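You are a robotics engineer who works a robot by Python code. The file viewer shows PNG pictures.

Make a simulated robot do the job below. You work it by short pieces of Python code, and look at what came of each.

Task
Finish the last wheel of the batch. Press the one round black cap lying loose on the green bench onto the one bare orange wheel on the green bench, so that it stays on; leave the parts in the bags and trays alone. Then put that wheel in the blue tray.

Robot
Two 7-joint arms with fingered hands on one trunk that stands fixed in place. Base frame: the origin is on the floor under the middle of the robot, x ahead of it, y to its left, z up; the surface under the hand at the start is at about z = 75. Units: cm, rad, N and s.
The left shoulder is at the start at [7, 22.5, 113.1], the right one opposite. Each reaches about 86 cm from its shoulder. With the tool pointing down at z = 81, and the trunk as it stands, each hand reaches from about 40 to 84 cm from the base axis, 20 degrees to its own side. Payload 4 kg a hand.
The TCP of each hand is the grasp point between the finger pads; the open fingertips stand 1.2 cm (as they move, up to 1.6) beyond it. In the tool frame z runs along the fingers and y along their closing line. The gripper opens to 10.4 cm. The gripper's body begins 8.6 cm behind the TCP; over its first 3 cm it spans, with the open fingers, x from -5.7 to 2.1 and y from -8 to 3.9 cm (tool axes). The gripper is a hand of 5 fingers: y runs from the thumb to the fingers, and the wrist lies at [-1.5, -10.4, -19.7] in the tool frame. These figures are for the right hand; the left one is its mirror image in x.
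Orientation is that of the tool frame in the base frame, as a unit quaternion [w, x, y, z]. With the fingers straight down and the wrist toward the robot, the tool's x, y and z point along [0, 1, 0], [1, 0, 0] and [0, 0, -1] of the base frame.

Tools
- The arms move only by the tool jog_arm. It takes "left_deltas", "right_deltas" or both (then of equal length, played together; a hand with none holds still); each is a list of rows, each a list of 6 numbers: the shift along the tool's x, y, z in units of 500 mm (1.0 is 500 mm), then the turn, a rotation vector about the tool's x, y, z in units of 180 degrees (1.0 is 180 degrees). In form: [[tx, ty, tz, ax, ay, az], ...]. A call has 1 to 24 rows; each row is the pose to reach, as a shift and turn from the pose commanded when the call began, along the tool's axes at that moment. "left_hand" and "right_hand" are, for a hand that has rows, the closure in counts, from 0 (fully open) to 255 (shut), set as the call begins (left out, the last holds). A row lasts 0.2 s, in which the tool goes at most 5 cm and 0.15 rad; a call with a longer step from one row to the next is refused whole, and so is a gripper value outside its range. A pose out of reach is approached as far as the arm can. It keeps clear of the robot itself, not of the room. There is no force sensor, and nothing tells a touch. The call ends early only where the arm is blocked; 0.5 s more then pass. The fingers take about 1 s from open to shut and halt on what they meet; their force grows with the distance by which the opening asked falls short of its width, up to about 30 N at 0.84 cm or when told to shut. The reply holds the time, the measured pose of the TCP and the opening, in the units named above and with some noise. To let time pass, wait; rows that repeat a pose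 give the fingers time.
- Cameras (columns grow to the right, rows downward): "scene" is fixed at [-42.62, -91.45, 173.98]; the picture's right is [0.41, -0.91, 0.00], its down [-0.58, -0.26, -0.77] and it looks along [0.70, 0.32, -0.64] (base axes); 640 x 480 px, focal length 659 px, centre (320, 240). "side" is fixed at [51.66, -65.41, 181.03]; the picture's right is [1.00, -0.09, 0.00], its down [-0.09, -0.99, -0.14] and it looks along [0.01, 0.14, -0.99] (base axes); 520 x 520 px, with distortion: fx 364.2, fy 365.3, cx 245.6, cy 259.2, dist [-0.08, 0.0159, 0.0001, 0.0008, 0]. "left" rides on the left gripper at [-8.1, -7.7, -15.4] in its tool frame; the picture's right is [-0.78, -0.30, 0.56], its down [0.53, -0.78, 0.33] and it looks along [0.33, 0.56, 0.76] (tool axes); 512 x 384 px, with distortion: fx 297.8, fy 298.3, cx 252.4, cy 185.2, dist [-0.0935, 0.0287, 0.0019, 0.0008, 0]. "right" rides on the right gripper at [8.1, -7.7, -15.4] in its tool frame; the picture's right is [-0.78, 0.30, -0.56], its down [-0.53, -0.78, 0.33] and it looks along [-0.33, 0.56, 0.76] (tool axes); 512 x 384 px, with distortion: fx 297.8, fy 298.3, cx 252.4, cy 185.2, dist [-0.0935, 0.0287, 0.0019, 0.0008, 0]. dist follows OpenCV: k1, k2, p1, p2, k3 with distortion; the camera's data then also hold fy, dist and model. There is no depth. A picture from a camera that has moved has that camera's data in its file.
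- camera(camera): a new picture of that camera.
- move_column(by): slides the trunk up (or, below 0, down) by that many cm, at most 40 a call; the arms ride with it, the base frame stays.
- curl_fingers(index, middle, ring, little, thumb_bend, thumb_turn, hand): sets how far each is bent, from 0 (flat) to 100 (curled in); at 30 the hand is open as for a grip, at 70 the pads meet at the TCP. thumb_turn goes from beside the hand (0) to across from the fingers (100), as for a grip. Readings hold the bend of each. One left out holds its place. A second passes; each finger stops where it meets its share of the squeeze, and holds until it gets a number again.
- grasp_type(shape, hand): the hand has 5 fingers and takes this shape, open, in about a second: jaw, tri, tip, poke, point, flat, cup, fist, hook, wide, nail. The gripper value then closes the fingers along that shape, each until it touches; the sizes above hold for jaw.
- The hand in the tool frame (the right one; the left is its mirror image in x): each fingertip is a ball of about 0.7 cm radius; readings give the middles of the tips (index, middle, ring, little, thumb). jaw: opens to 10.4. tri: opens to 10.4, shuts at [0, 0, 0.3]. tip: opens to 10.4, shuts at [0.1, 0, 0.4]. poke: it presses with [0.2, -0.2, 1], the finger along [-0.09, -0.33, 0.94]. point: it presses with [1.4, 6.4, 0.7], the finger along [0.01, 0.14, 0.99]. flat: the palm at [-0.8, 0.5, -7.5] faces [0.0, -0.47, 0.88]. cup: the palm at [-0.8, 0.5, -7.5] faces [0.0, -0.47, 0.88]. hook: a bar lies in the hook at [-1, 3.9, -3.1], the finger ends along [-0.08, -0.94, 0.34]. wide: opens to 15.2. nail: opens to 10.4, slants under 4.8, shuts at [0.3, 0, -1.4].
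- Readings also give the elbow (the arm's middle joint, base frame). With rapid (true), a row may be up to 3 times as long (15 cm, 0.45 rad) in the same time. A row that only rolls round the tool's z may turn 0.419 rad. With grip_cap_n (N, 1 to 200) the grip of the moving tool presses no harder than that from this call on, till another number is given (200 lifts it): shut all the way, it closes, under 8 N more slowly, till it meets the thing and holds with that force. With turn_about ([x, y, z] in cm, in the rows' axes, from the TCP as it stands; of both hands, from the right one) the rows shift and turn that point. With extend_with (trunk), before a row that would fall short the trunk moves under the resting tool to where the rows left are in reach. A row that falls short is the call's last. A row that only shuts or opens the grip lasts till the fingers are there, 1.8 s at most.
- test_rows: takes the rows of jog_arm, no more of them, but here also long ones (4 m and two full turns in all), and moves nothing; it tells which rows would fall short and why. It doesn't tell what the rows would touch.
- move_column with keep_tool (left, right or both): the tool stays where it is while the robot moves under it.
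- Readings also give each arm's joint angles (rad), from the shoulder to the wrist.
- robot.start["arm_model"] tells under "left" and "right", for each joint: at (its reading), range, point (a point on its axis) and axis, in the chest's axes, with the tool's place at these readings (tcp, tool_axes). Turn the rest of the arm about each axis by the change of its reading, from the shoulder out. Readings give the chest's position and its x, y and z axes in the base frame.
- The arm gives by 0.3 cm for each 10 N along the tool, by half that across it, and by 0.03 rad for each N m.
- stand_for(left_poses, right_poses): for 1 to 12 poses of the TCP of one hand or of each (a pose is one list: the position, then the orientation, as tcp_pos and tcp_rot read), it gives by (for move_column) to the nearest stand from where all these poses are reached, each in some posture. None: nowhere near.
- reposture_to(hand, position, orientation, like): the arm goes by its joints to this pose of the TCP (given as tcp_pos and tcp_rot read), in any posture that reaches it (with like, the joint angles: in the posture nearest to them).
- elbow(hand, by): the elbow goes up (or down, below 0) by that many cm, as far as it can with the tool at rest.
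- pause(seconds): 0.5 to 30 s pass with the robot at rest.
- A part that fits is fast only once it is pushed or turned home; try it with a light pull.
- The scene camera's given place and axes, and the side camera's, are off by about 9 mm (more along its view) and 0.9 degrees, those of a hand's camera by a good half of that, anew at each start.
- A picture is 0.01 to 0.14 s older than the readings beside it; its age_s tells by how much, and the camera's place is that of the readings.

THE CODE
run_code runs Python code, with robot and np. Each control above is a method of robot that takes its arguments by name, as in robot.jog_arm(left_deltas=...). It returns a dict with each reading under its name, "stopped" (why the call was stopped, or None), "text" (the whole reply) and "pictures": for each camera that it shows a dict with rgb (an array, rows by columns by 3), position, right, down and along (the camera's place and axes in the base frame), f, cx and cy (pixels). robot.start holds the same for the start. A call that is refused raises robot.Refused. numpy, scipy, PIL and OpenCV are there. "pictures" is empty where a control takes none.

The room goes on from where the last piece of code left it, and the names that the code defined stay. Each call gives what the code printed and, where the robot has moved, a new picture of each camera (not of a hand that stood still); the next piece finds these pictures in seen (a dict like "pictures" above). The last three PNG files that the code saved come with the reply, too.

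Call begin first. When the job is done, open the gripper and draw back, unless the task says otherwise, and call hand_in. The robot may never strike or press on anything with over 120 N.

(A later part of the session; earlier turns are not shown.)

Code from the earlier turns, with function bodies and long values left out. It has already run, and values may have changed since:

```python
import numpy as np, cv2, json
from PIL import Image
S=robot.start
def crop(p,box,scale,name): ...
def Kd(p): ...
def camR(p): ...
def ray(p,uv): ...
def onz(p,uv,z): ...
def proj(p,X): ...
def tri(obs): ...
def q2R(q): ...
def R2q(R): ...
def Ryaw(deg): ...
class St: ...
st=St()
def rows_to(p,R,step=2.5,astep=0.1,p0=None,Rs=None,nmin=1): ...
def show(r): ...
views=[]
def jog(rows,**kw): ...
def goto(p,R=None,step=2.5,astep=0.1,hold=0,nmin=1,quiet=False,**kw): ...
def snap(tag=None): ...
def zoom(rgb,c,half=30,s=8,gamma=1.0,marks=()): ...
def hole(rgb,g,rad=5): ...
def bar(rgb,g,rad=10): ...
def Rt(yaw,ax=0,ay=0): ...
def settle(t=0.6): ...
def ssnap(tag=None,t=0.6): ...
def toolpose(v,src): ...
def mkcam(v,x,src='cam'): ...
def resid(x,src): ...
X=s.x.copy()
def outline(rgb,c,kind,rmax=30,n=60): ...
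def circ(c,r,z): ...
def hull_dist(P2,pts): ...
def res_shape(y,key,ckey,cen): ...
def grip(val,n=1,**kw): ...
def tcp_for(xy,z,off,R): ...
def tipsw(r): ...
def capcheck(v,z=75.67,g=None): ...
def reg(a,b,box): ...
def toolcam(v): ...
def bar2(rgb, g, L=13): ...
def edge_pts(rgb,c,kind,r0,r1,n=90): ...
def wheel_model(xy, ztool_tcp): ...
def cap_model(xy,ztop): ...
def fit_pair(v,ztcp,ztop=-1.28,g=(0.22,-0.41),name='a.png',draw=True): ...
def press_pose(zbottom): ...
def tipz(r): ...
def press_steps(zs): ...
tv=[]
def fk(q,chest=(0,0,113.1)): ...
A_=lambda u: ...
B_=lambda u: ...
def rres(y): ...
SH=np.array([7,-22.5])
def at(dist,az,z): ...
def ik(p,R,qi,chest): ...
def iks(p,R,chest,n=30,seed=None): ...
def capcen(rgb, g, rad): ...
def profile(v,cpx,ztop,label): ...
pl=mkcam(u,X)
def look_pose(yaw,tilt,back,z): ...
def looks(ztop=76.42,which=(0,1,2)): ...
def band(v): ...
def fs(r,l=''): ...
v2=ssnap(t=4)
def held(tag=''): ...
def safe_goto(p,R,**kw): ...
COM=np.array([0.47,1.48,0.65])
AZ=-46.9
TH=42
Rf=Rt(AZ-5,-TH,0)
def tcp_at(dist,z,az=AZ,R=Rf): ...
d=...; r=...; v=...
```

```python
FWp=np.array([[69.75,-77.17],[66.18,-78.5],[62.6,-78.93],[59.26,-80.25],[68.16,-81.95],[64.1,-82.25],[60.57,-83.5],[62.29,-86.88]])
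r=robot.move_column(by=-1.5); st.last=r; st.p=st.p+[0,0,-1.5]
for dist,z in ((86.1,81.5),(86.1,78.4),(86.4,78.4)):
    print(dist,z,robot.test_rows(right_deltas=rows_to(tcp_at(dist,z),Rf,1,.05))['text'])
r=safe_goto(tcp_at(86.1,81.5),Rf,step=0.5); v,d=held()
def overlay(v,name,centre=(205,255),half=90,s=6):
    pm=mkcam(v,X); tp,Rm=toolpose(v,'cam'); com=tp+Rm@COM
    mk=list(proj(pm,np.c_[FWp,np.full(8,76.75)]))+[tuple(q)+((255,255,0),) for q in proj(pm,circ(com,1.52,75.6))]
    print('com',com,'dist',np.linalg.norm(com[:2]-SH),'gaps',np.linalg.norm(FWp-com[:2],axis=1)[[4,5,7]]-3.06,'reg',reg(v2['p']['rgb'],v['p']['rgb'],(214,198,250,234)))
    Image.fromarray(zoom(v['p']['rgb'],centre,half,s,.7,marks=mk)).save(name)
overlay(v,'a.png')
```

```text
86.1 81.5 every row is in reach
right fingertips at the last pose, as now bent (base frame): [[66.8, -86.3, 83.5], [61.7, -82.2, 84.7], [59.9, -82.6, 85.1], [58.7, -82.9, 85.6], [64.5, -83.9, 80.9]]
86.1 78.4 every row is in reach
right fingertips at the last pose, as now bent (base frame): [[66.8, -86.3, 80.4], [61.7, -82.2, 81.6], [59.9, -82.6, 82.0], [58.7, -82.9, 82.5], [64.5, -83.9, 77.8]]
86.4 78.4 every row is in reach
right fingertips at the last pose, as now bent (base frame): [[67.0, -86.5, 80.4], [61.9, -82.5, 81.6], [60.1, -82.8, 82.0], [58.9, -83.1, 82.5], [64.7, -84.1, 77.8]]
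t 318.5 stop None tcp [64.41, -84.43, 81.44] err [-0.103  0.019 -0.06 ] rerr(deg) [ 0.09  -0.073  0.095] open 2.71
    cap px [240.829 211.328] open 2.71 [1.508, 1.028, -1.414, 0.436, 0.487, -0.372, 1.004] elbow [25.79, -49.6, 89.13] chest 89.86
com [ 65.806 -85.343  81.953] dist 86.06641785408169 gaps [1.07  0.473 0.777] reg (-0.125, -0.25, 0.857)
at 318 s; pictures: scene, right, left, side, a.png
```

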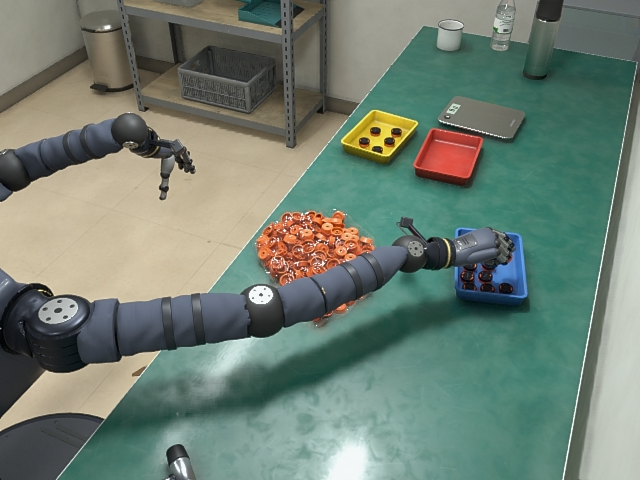

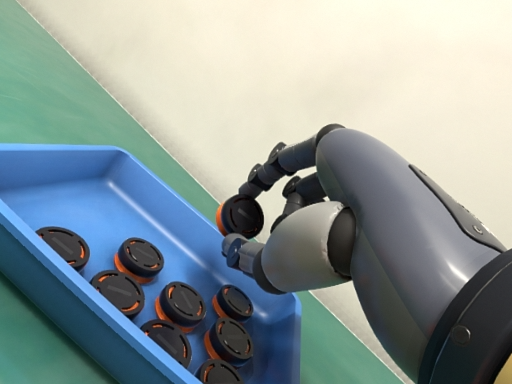

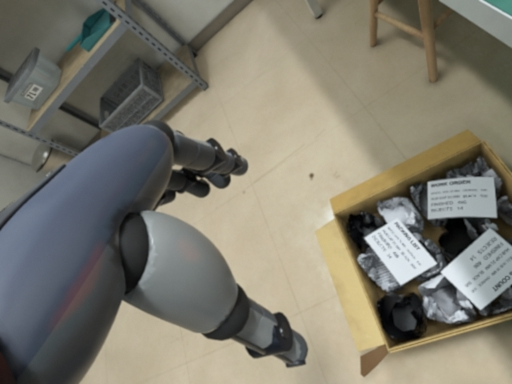

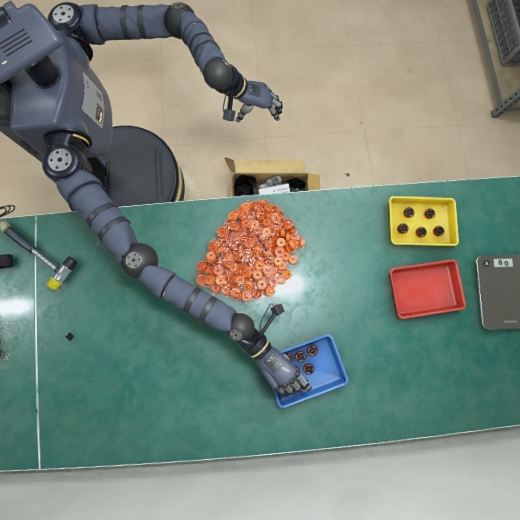

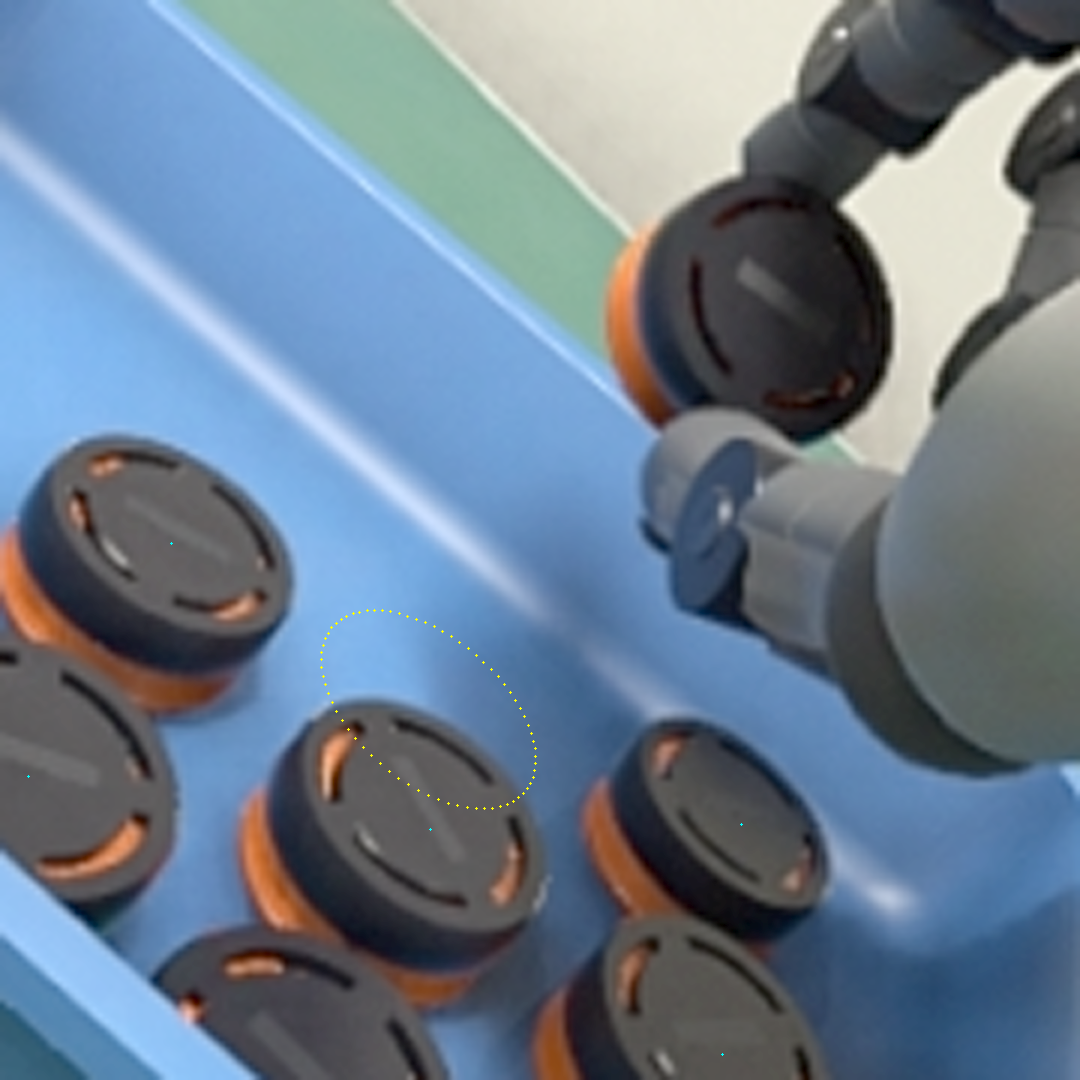

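```python
pm=mkcam(v,X); Z_=lambda u:(115+u[0]/6-.42,165+u[1]/6-.42)
o2=mkcam(tv[2],X); o3=mkcam(tv[3],X)
B1=tri([(pm,Z_((180,527))),(o2,(81+333/5-.4,196+222/5-.4)),(o3,(75+319/5-.4,194+230/5-.4)),(mkcam(tv[4],X),(64+291/5-.4,337+140/5-.4)),(pl,(105+635/8-.44,250+389/8-.44))]); print(B1)
B2=tri([(pm,Z_((432,811))),(o2,(81+388/5-.4,196+346/5-.4)),(o3,(75+380/5-.4,194+341/5-.4)),(pl,(105+858/8-.44,250+697/8-.44))]); print(B2)
print('C1',onz(pm,Z_((743,808)),B2[0][2]))
profile(v,Z_((180,527)),B1[0][2],'B1'); profile(v,Z_((432,811)),B2[0][2],'B2'); profile(v,Z_((743,808)),B2[0][2],'C1')
```

```text
(array([ 68.059, -81.696,  77.129]), [0.01741198037001416, 0.06481322350969095, 0.09373705842327572, 0.08495491878474018, 0.05730617762021864])
(array([ 64.135, -82.182,  76.909]), [0.06871154113049974, 0.09560358448819062, 0.10399907028844987, 0.07204169287954215])
C1 [ 62.399 -86.894  76.909]
B1 view angle 57 skirt lower edge 0.58 wheel bottom 0.92 band 0.34 [ 68.074 -81.724  77.129]
B2 view angle 55 skirt lower edge 0.58 wheel bottom 0.98 band 0.40 [ 64.204 -82.248  76.909]
C1 view angle 61 skirt lower edge 0.62 wheel bottom 1.13 band 0.51 [ 62.399 -86.894  76.909]
at 318 s; pictures: none, as the robot has not moved
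```

```python
FWp[4]=B1[0][:2]; FWp[5]=B2[0][:2]; FWp[7]=(62.4,-86.9)
r=safe_goto(tcp_at(86.3,79.6),Rf,step=0.4); v,d=held(); overlay(v,'a.png',(205,245))
r=safe_goto(tcp_at(86.3,78.6),Rf,step=0.25); v,d=held(); overlay(v,'b.png',(205,235)); print(tipsw(v['r']),v['r']['right_fingertips'])
```

```text
t 320.4 stop None tcp [64.59, -84.4, 79.57] err [-0.06   0.195 -0.03 ] rerr(deg) [ 0.09  -0.073  0.095] open 2.71
    cap px [240.813 211.301] open 2.71 [1.468, 0.99, -1.403, 0.361, 0.468, -0.319, 1.035] elbow [26.75, -48.92, 88.19] chest 89.86
com [ 65.998 -85.431  79.936] dist 86.26195755234968 gaps [1.206 0.685 0.827] reg (0.125, -0.375, 0.863)
t 322.1 stop None tcp [64.59, -84.55, 78.63] err [-0.06   0.045  0.03 ] rerr(deg) [ 0.09  -0.073  0.095] open 2.71
    cap px [240.778 211.26 ] open 2.71 [1.447, 0.981, -1.396, 0.346, 0.443, -0.304, 1.066] elbow [26.78, -49.17, 87.78] chest 89.86
com [ 65.988 -85.517  79.063] dist 86.3170437840213 gaps [1.286 0.754 0.785] reg (0.25, -0.375, 0.837)
[array([ 66.855, -86.4  ,  80.661]), array([ 64.58 , -84.051,  78.057])] [[0.64, 3.48, 0.4], [-0.93, -0.47, -4.74], [-2.47, -0.76, -5.49], [-3.71, -0.86, -6.14], [0.3, -0.68, 0.16]]
at 322 s; pictures: scene, right, side, a.png, b.png
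```

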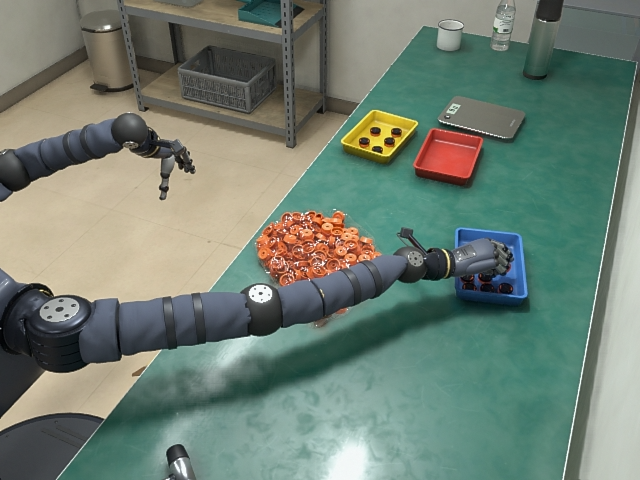

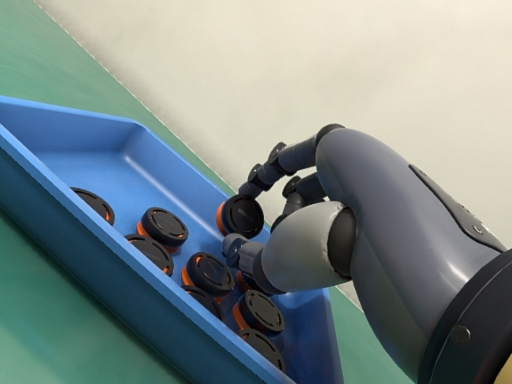

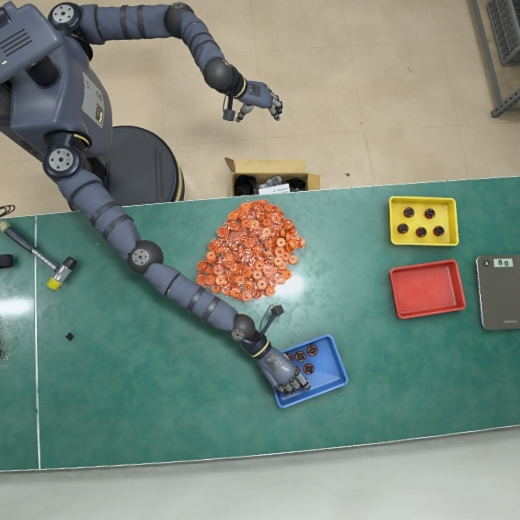

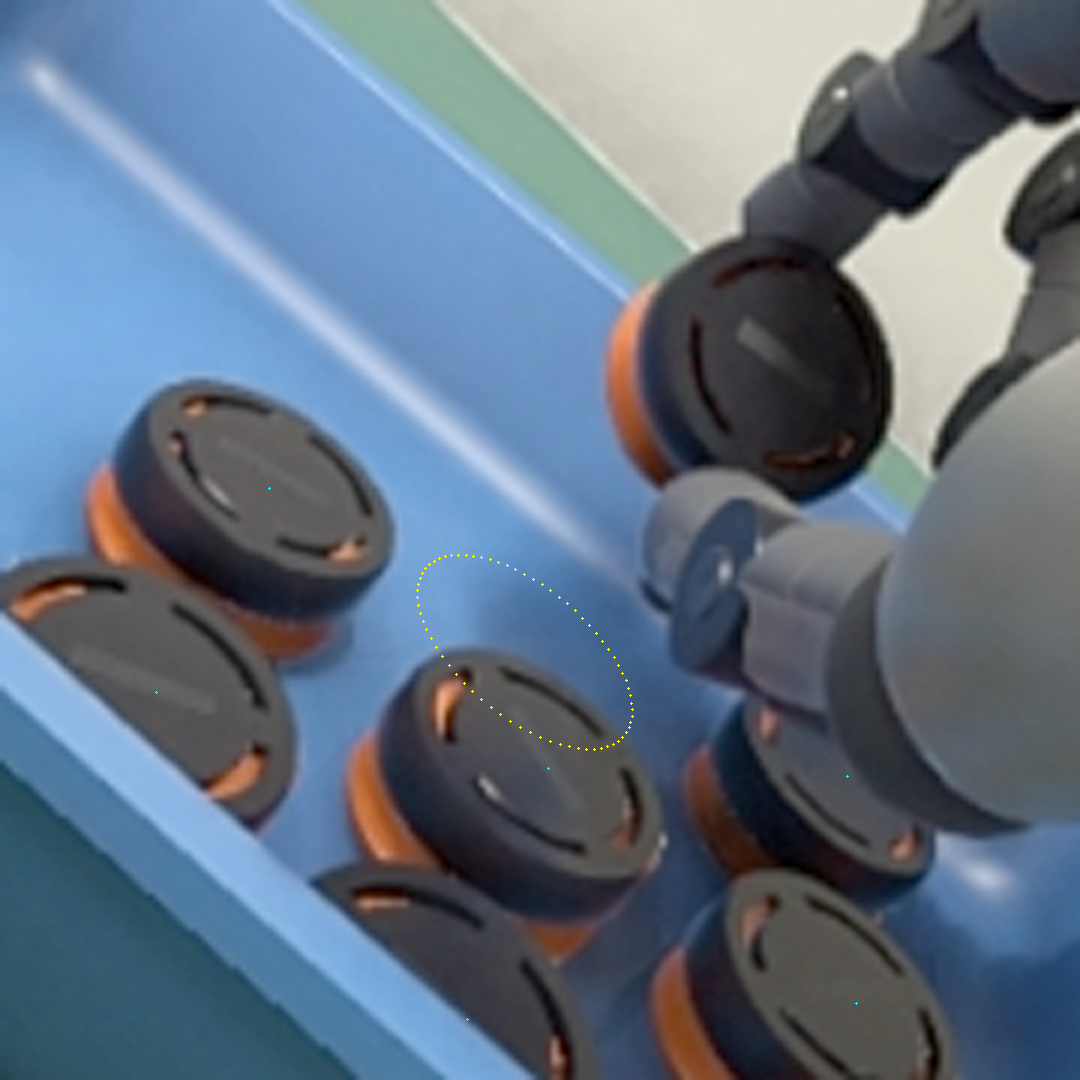

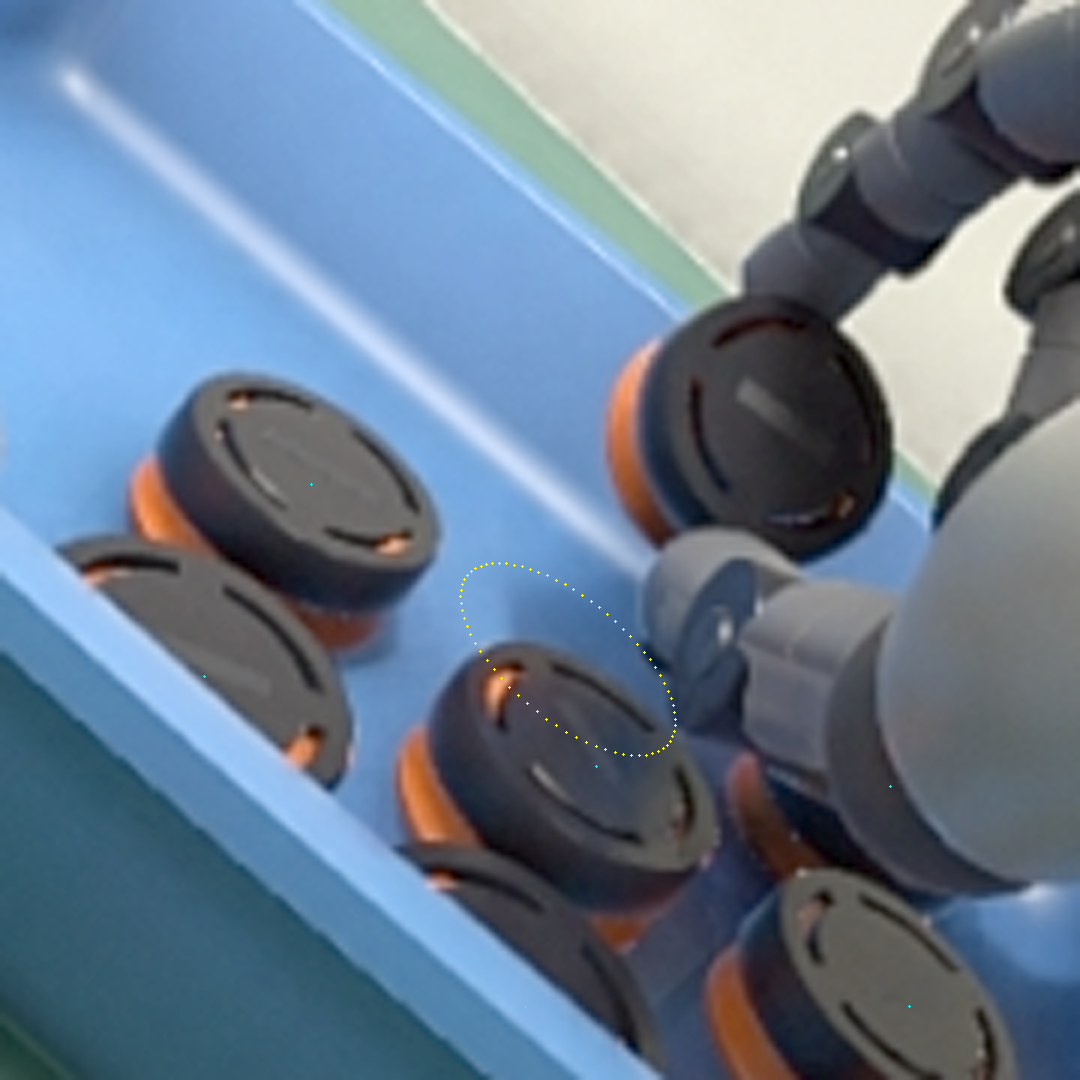

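```python
r=safe_goto(tcp_at(86.3,78.4),Rf,step=0.2); settle()
fs(robot.curl_fingers(hand='right',index=36)); v=ssnap(t=1.5); fs(v['r']); show(v['r'])
Image.fromarray(zoom(v['p']['rgb'],(205,235),90,6,.7)).save('a.png')
```

```text
324.6 [[0.72, 4.71, 0.5], [-0.16, -0.26, 0.11]] [39.0, 93.0, 95.0, 96.0, 72.0, 100.0] 3.56
 326.1 [[0.58, 5.07, 0.38], [-0.18, -0.36, 0.08]] [36.0, 93.0, 95.0, 96.0, 72.0, 100.0] 4.0
t 326.1 stop None tcp [64.57, -84.55, 78.34] err [-0.08   0.045 -0.06 ] rerr(deg) [ 0.09  -0.073  0.095] open 4.0
at 326 s; pictures: scene, right, side, a.png
```

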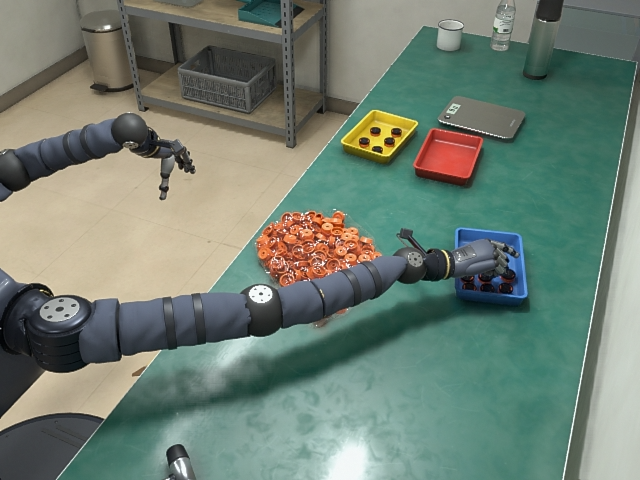

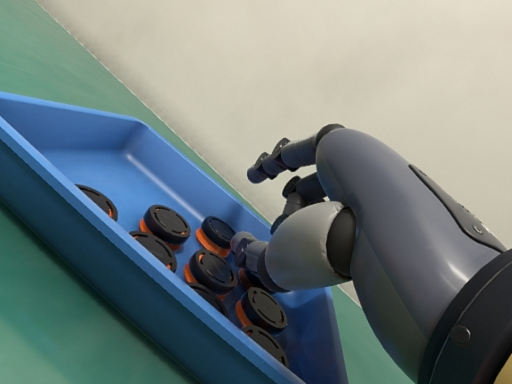

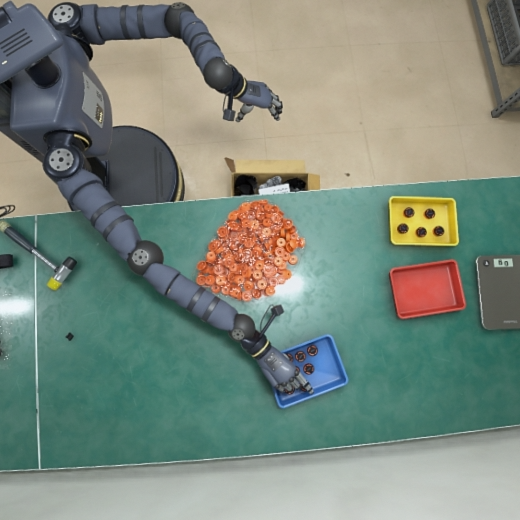

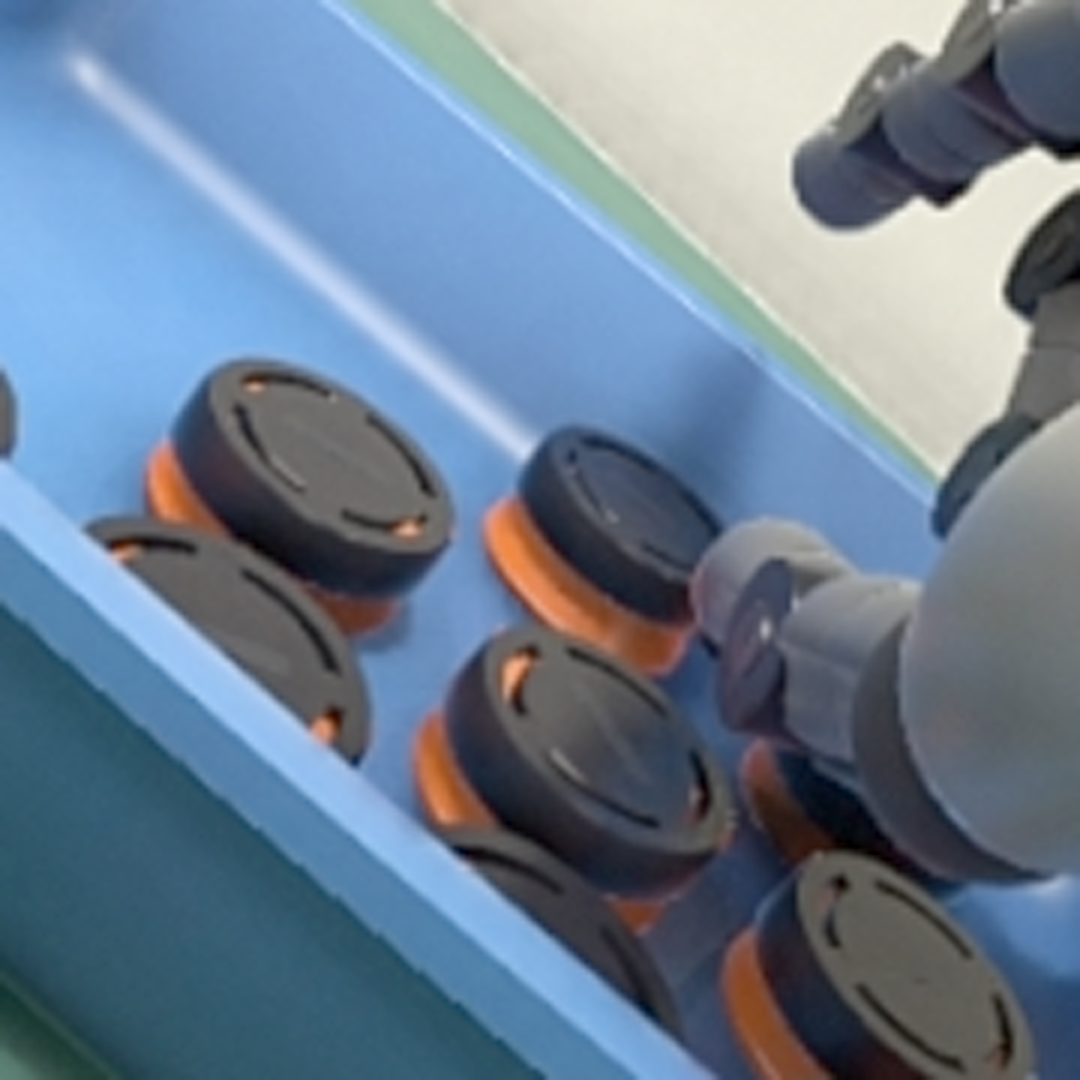

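```python
vrel=v
r=safe_goto(tcp_at(85.8,81.0),Rf,step=0.5)
r=safe_goto(tcp_at(82.5,84),Rf,step=0.8); va=ssnap(); show(va['r'])
r=robot.move_column(by=8); st.last=r; st.p=st.p+[0,0,8]
r=safe_goto(at(78,-43,88),Rt(-47,-22,0),step=1.0,astep=.05); vb=ssnap(); show(vb['r']); print(vb['r']['right_elbow'],vb['r']['right_joint angles'])
ims=[]
for u in (va,vb):
    g=proj(mkcam(u,X),[65.5,-84,76.7])[0]; print(np.round(g)); ims.append(zoom(u['p']['rgb'],g,55,8,.7))
Image.fromarray(np.hstack(ims)).save('a.png')
```

```text
t 329.7 stop None tcp [61.96, -81.79, 84.06] err [-0.093  0.031  0.06 ] rerr(deg) [ 0.09  -0.073  0.095] open 4.0
t 333.8 stop None tcp [63.98, -75.54, 87.86] err [-0.066  0.156 -0.14 ] rerr(deg) [-0.208  0.059  0.112] open 4.0
[23.37, -51.32, 98.28] [1.602, 1.119, -1.414, 0.766, 0.894, -0.806, 0.649]
[169. 270.]
[220. 262.]
at 334 s; pictures: scene, right, left, side, a.png
```

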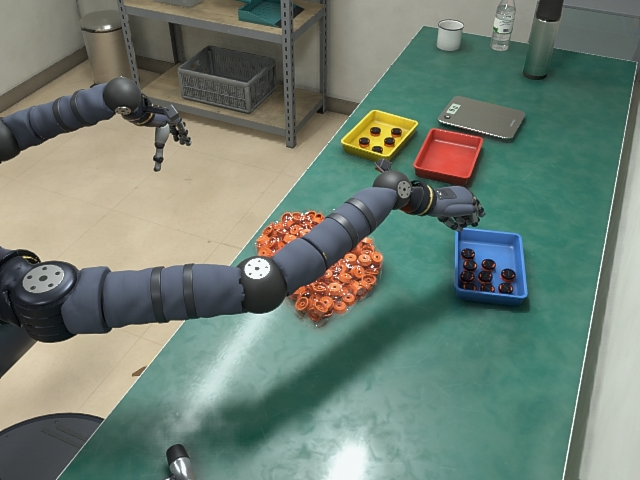

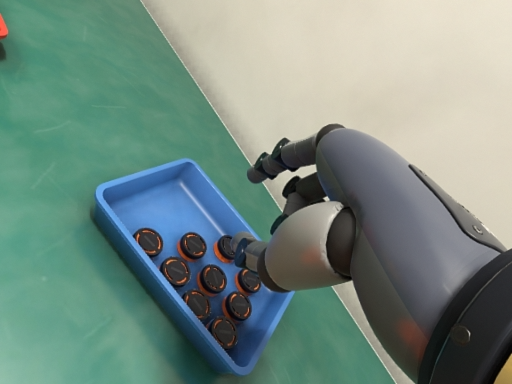

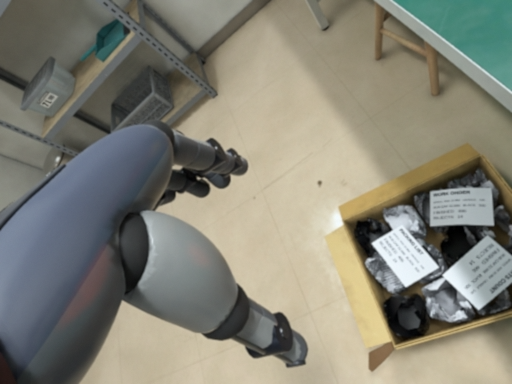

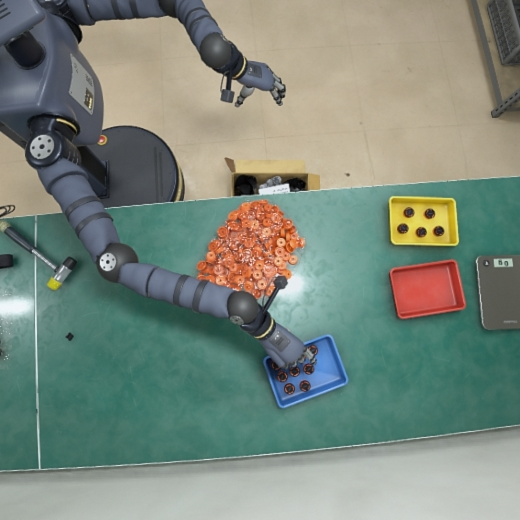

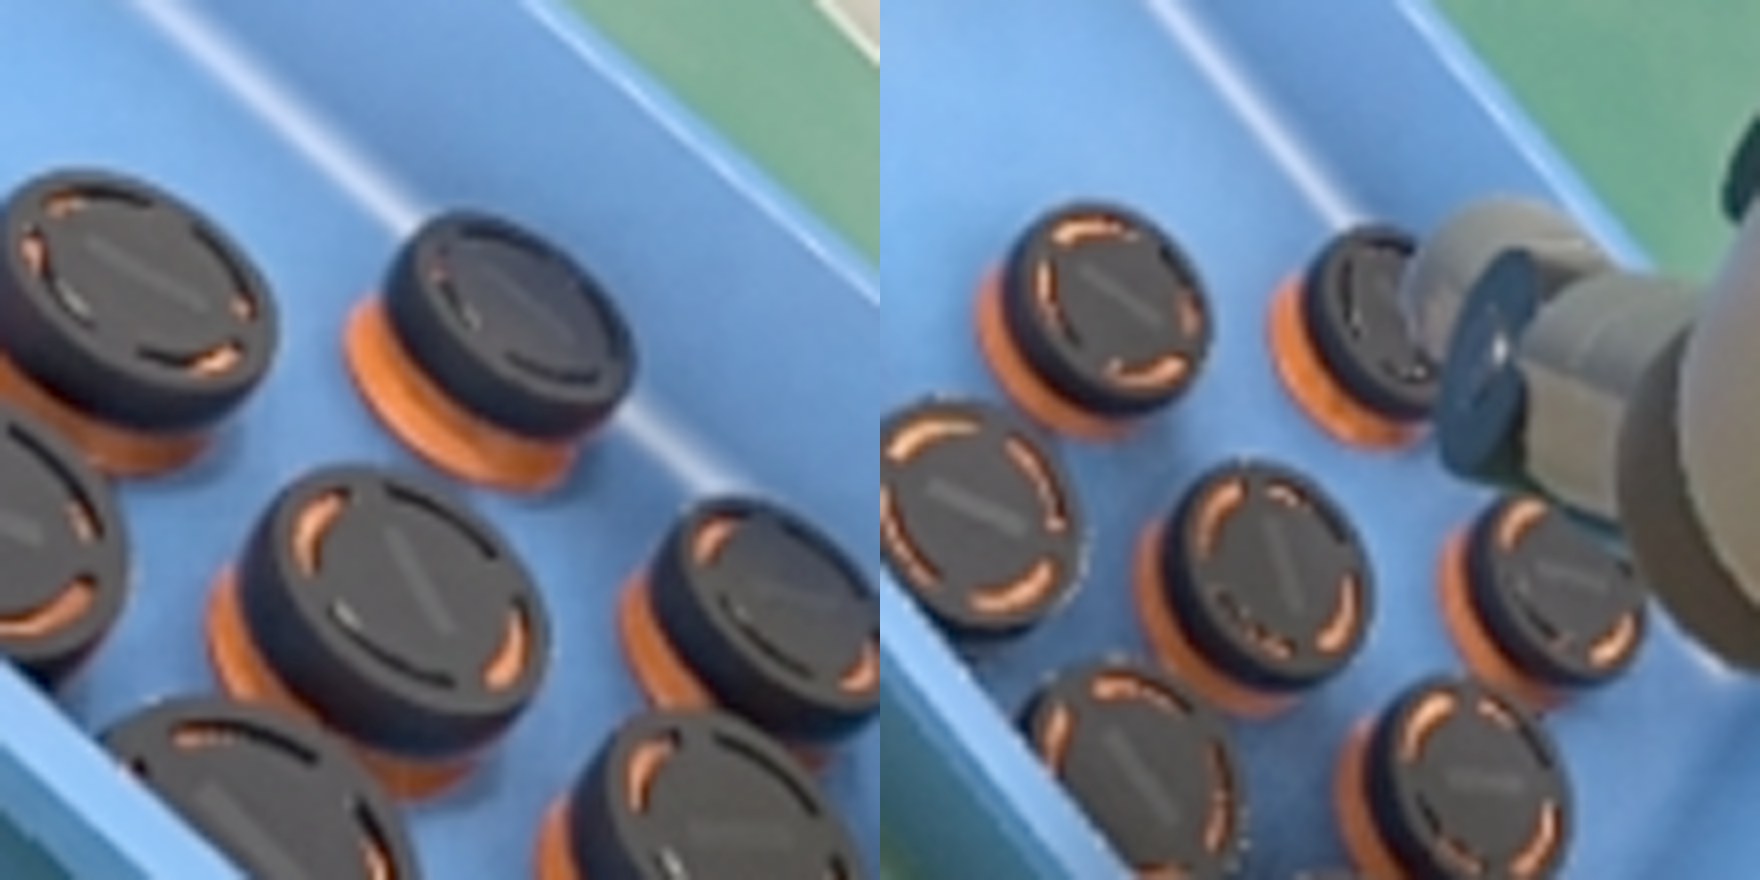

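```python
r=robot.move_column(by=15); st.last=r; st.p=st.p+[0,0,15]
r=safe_goto((48,-60,102),Rt(-40,-10,0),step=2.0,astep=.06)
r=robot.grasp_type(shape='jaw',hand='right'); r=grip(0,3,grip_cap_n=200); r=settle(2.0); show(r); print(r['right_bend'],r['chest position'])
out=[]
for k in ('scene','side'):
    n=robot.camera(camera=k)['pictures'][k]['rgb']; o=S['pictures'][k]['rgb']
    d=np.abs(cv2.GaussianBlur(n.astype(np.float32),(0,0),1)-cv2.GaussianBlur(o.astype(np.float32),(0,0),1)).max(2)
    Image.fromarray(cv2.resize(np.clip(d*4,0,255).astype(np.uint8),None,fx=1.5,fy=1.5)).save(k+'_diff.png')
    c=(490,266) if k=='scene' else (305,371)
    out.append(np.hstack([zoom(o,c,48,6),zoom(n,c,48,6)]))
Image.fromarray(np.vstack(out)).save('a.png')
```

```text
t 343.1 stop None tcp [47.92, -59.94, 101.99] err [-0.08  0.06 -0.01] rerr(deg) [-0.308  0.098  0.119] open 9.78
[31.0, 30.0, 30.0, 30.0, 33.0, 97.0] [-0.04, 0.05, 112.53]
at 345 s; pictures: scene, right, left, side, scene_diff.png, side_diff.png, a.png
```

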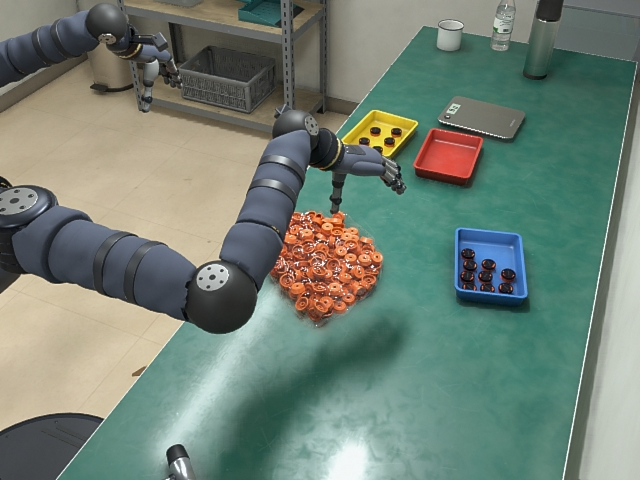

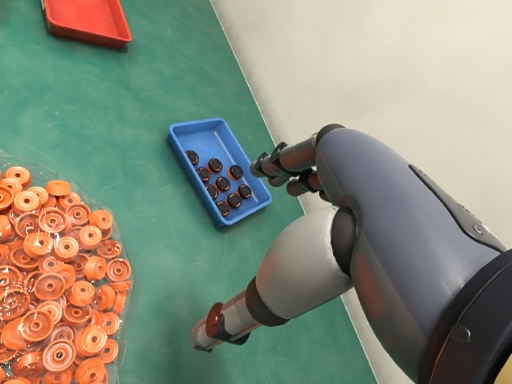

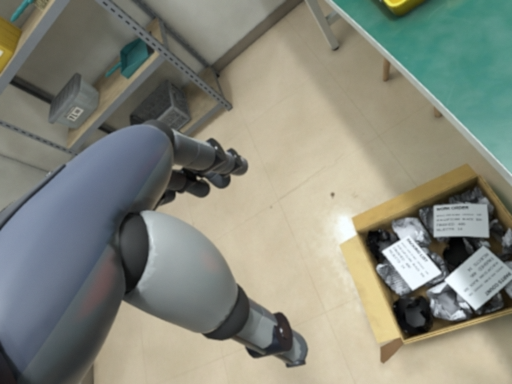

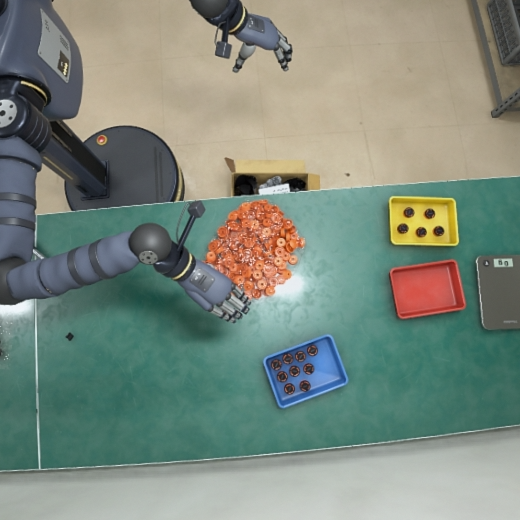

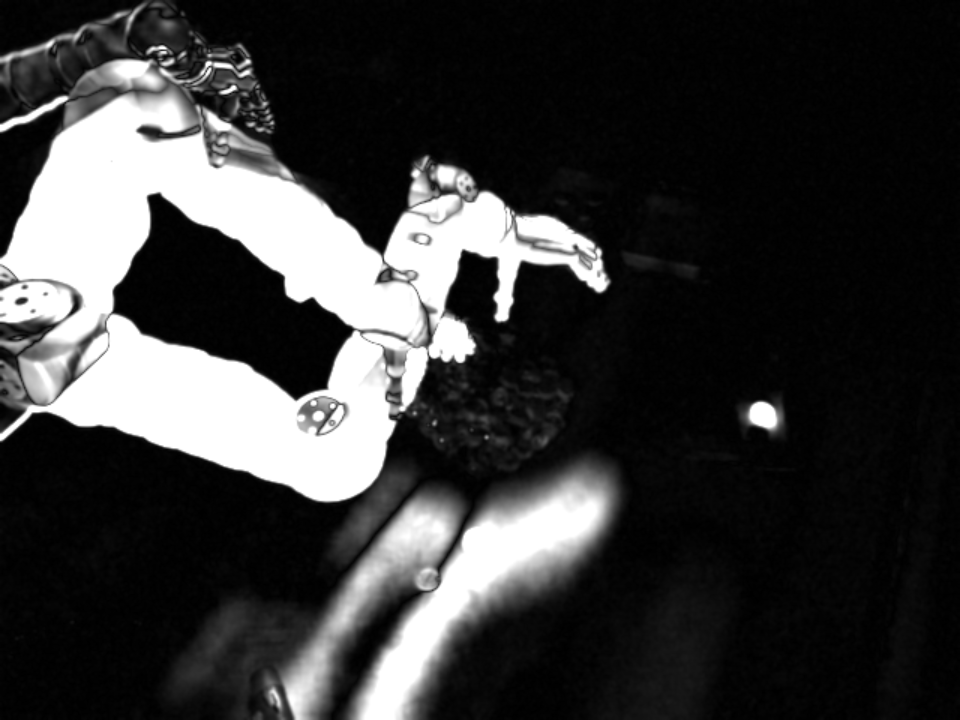

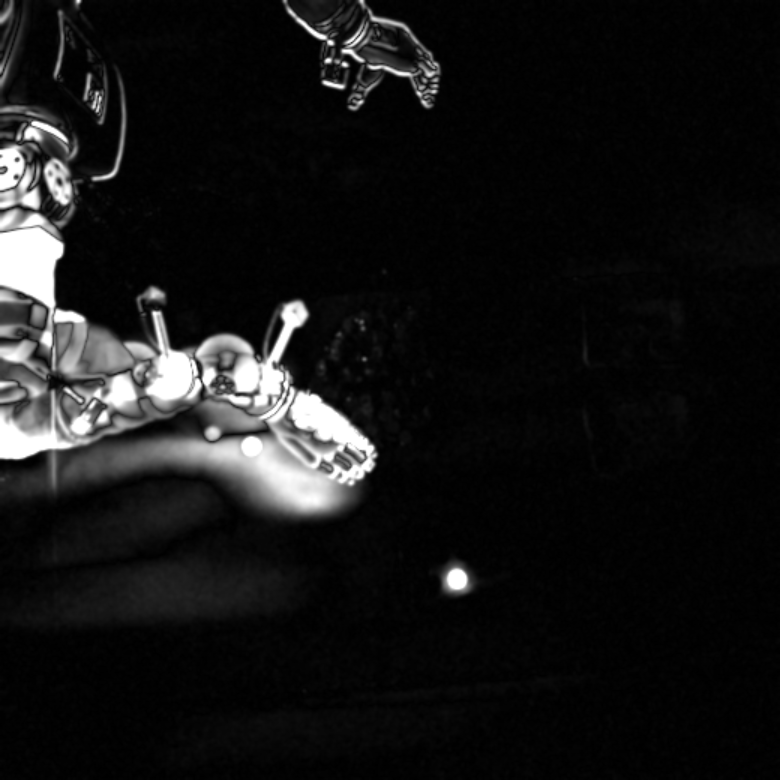

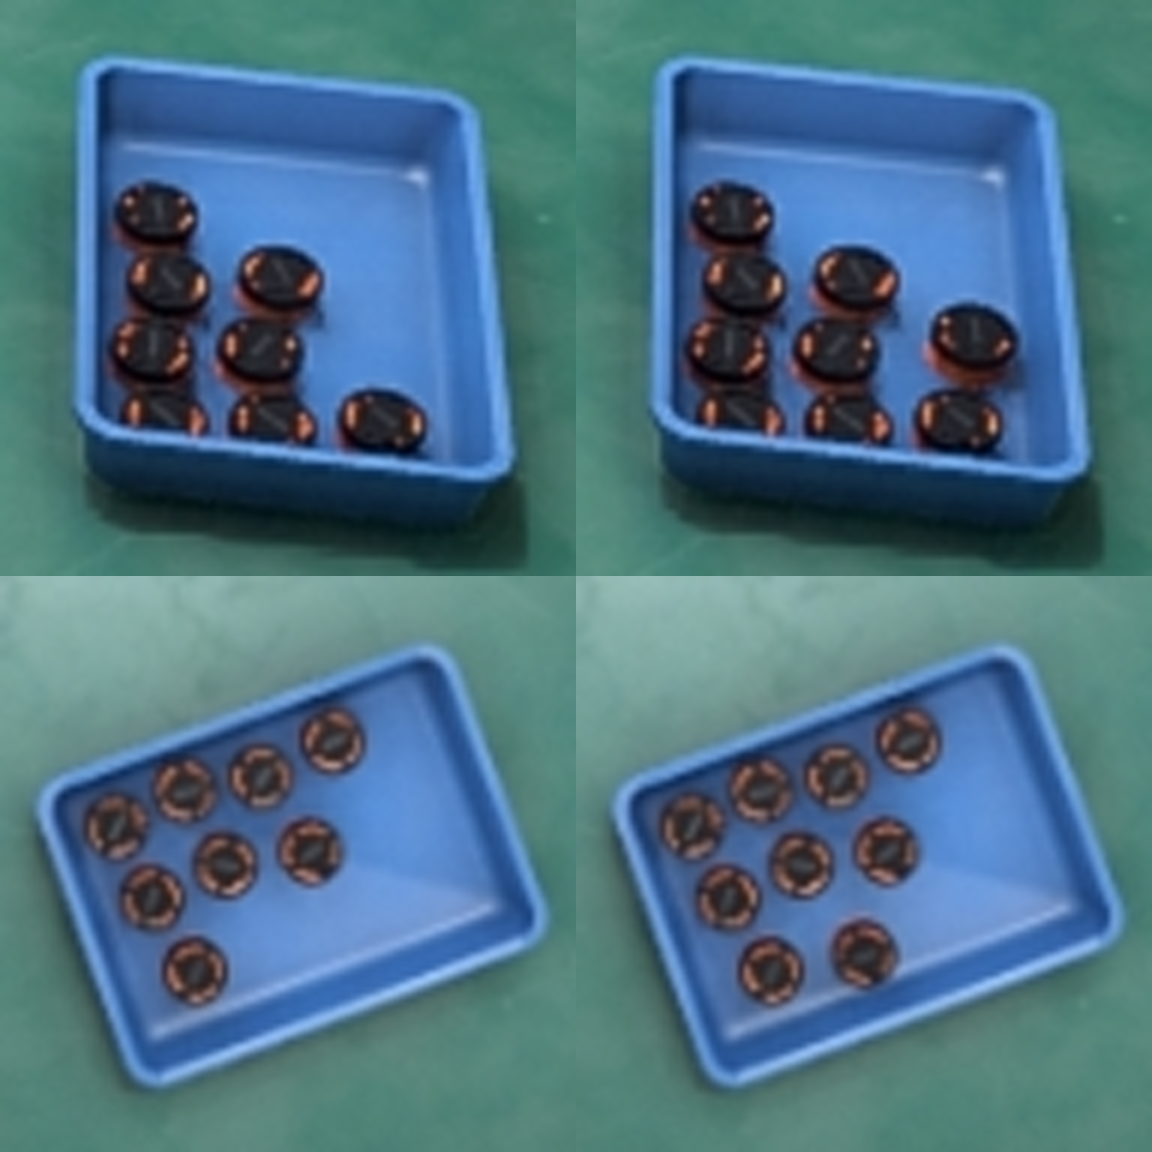

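Request:
hand_in()

```text
Handed in.
```

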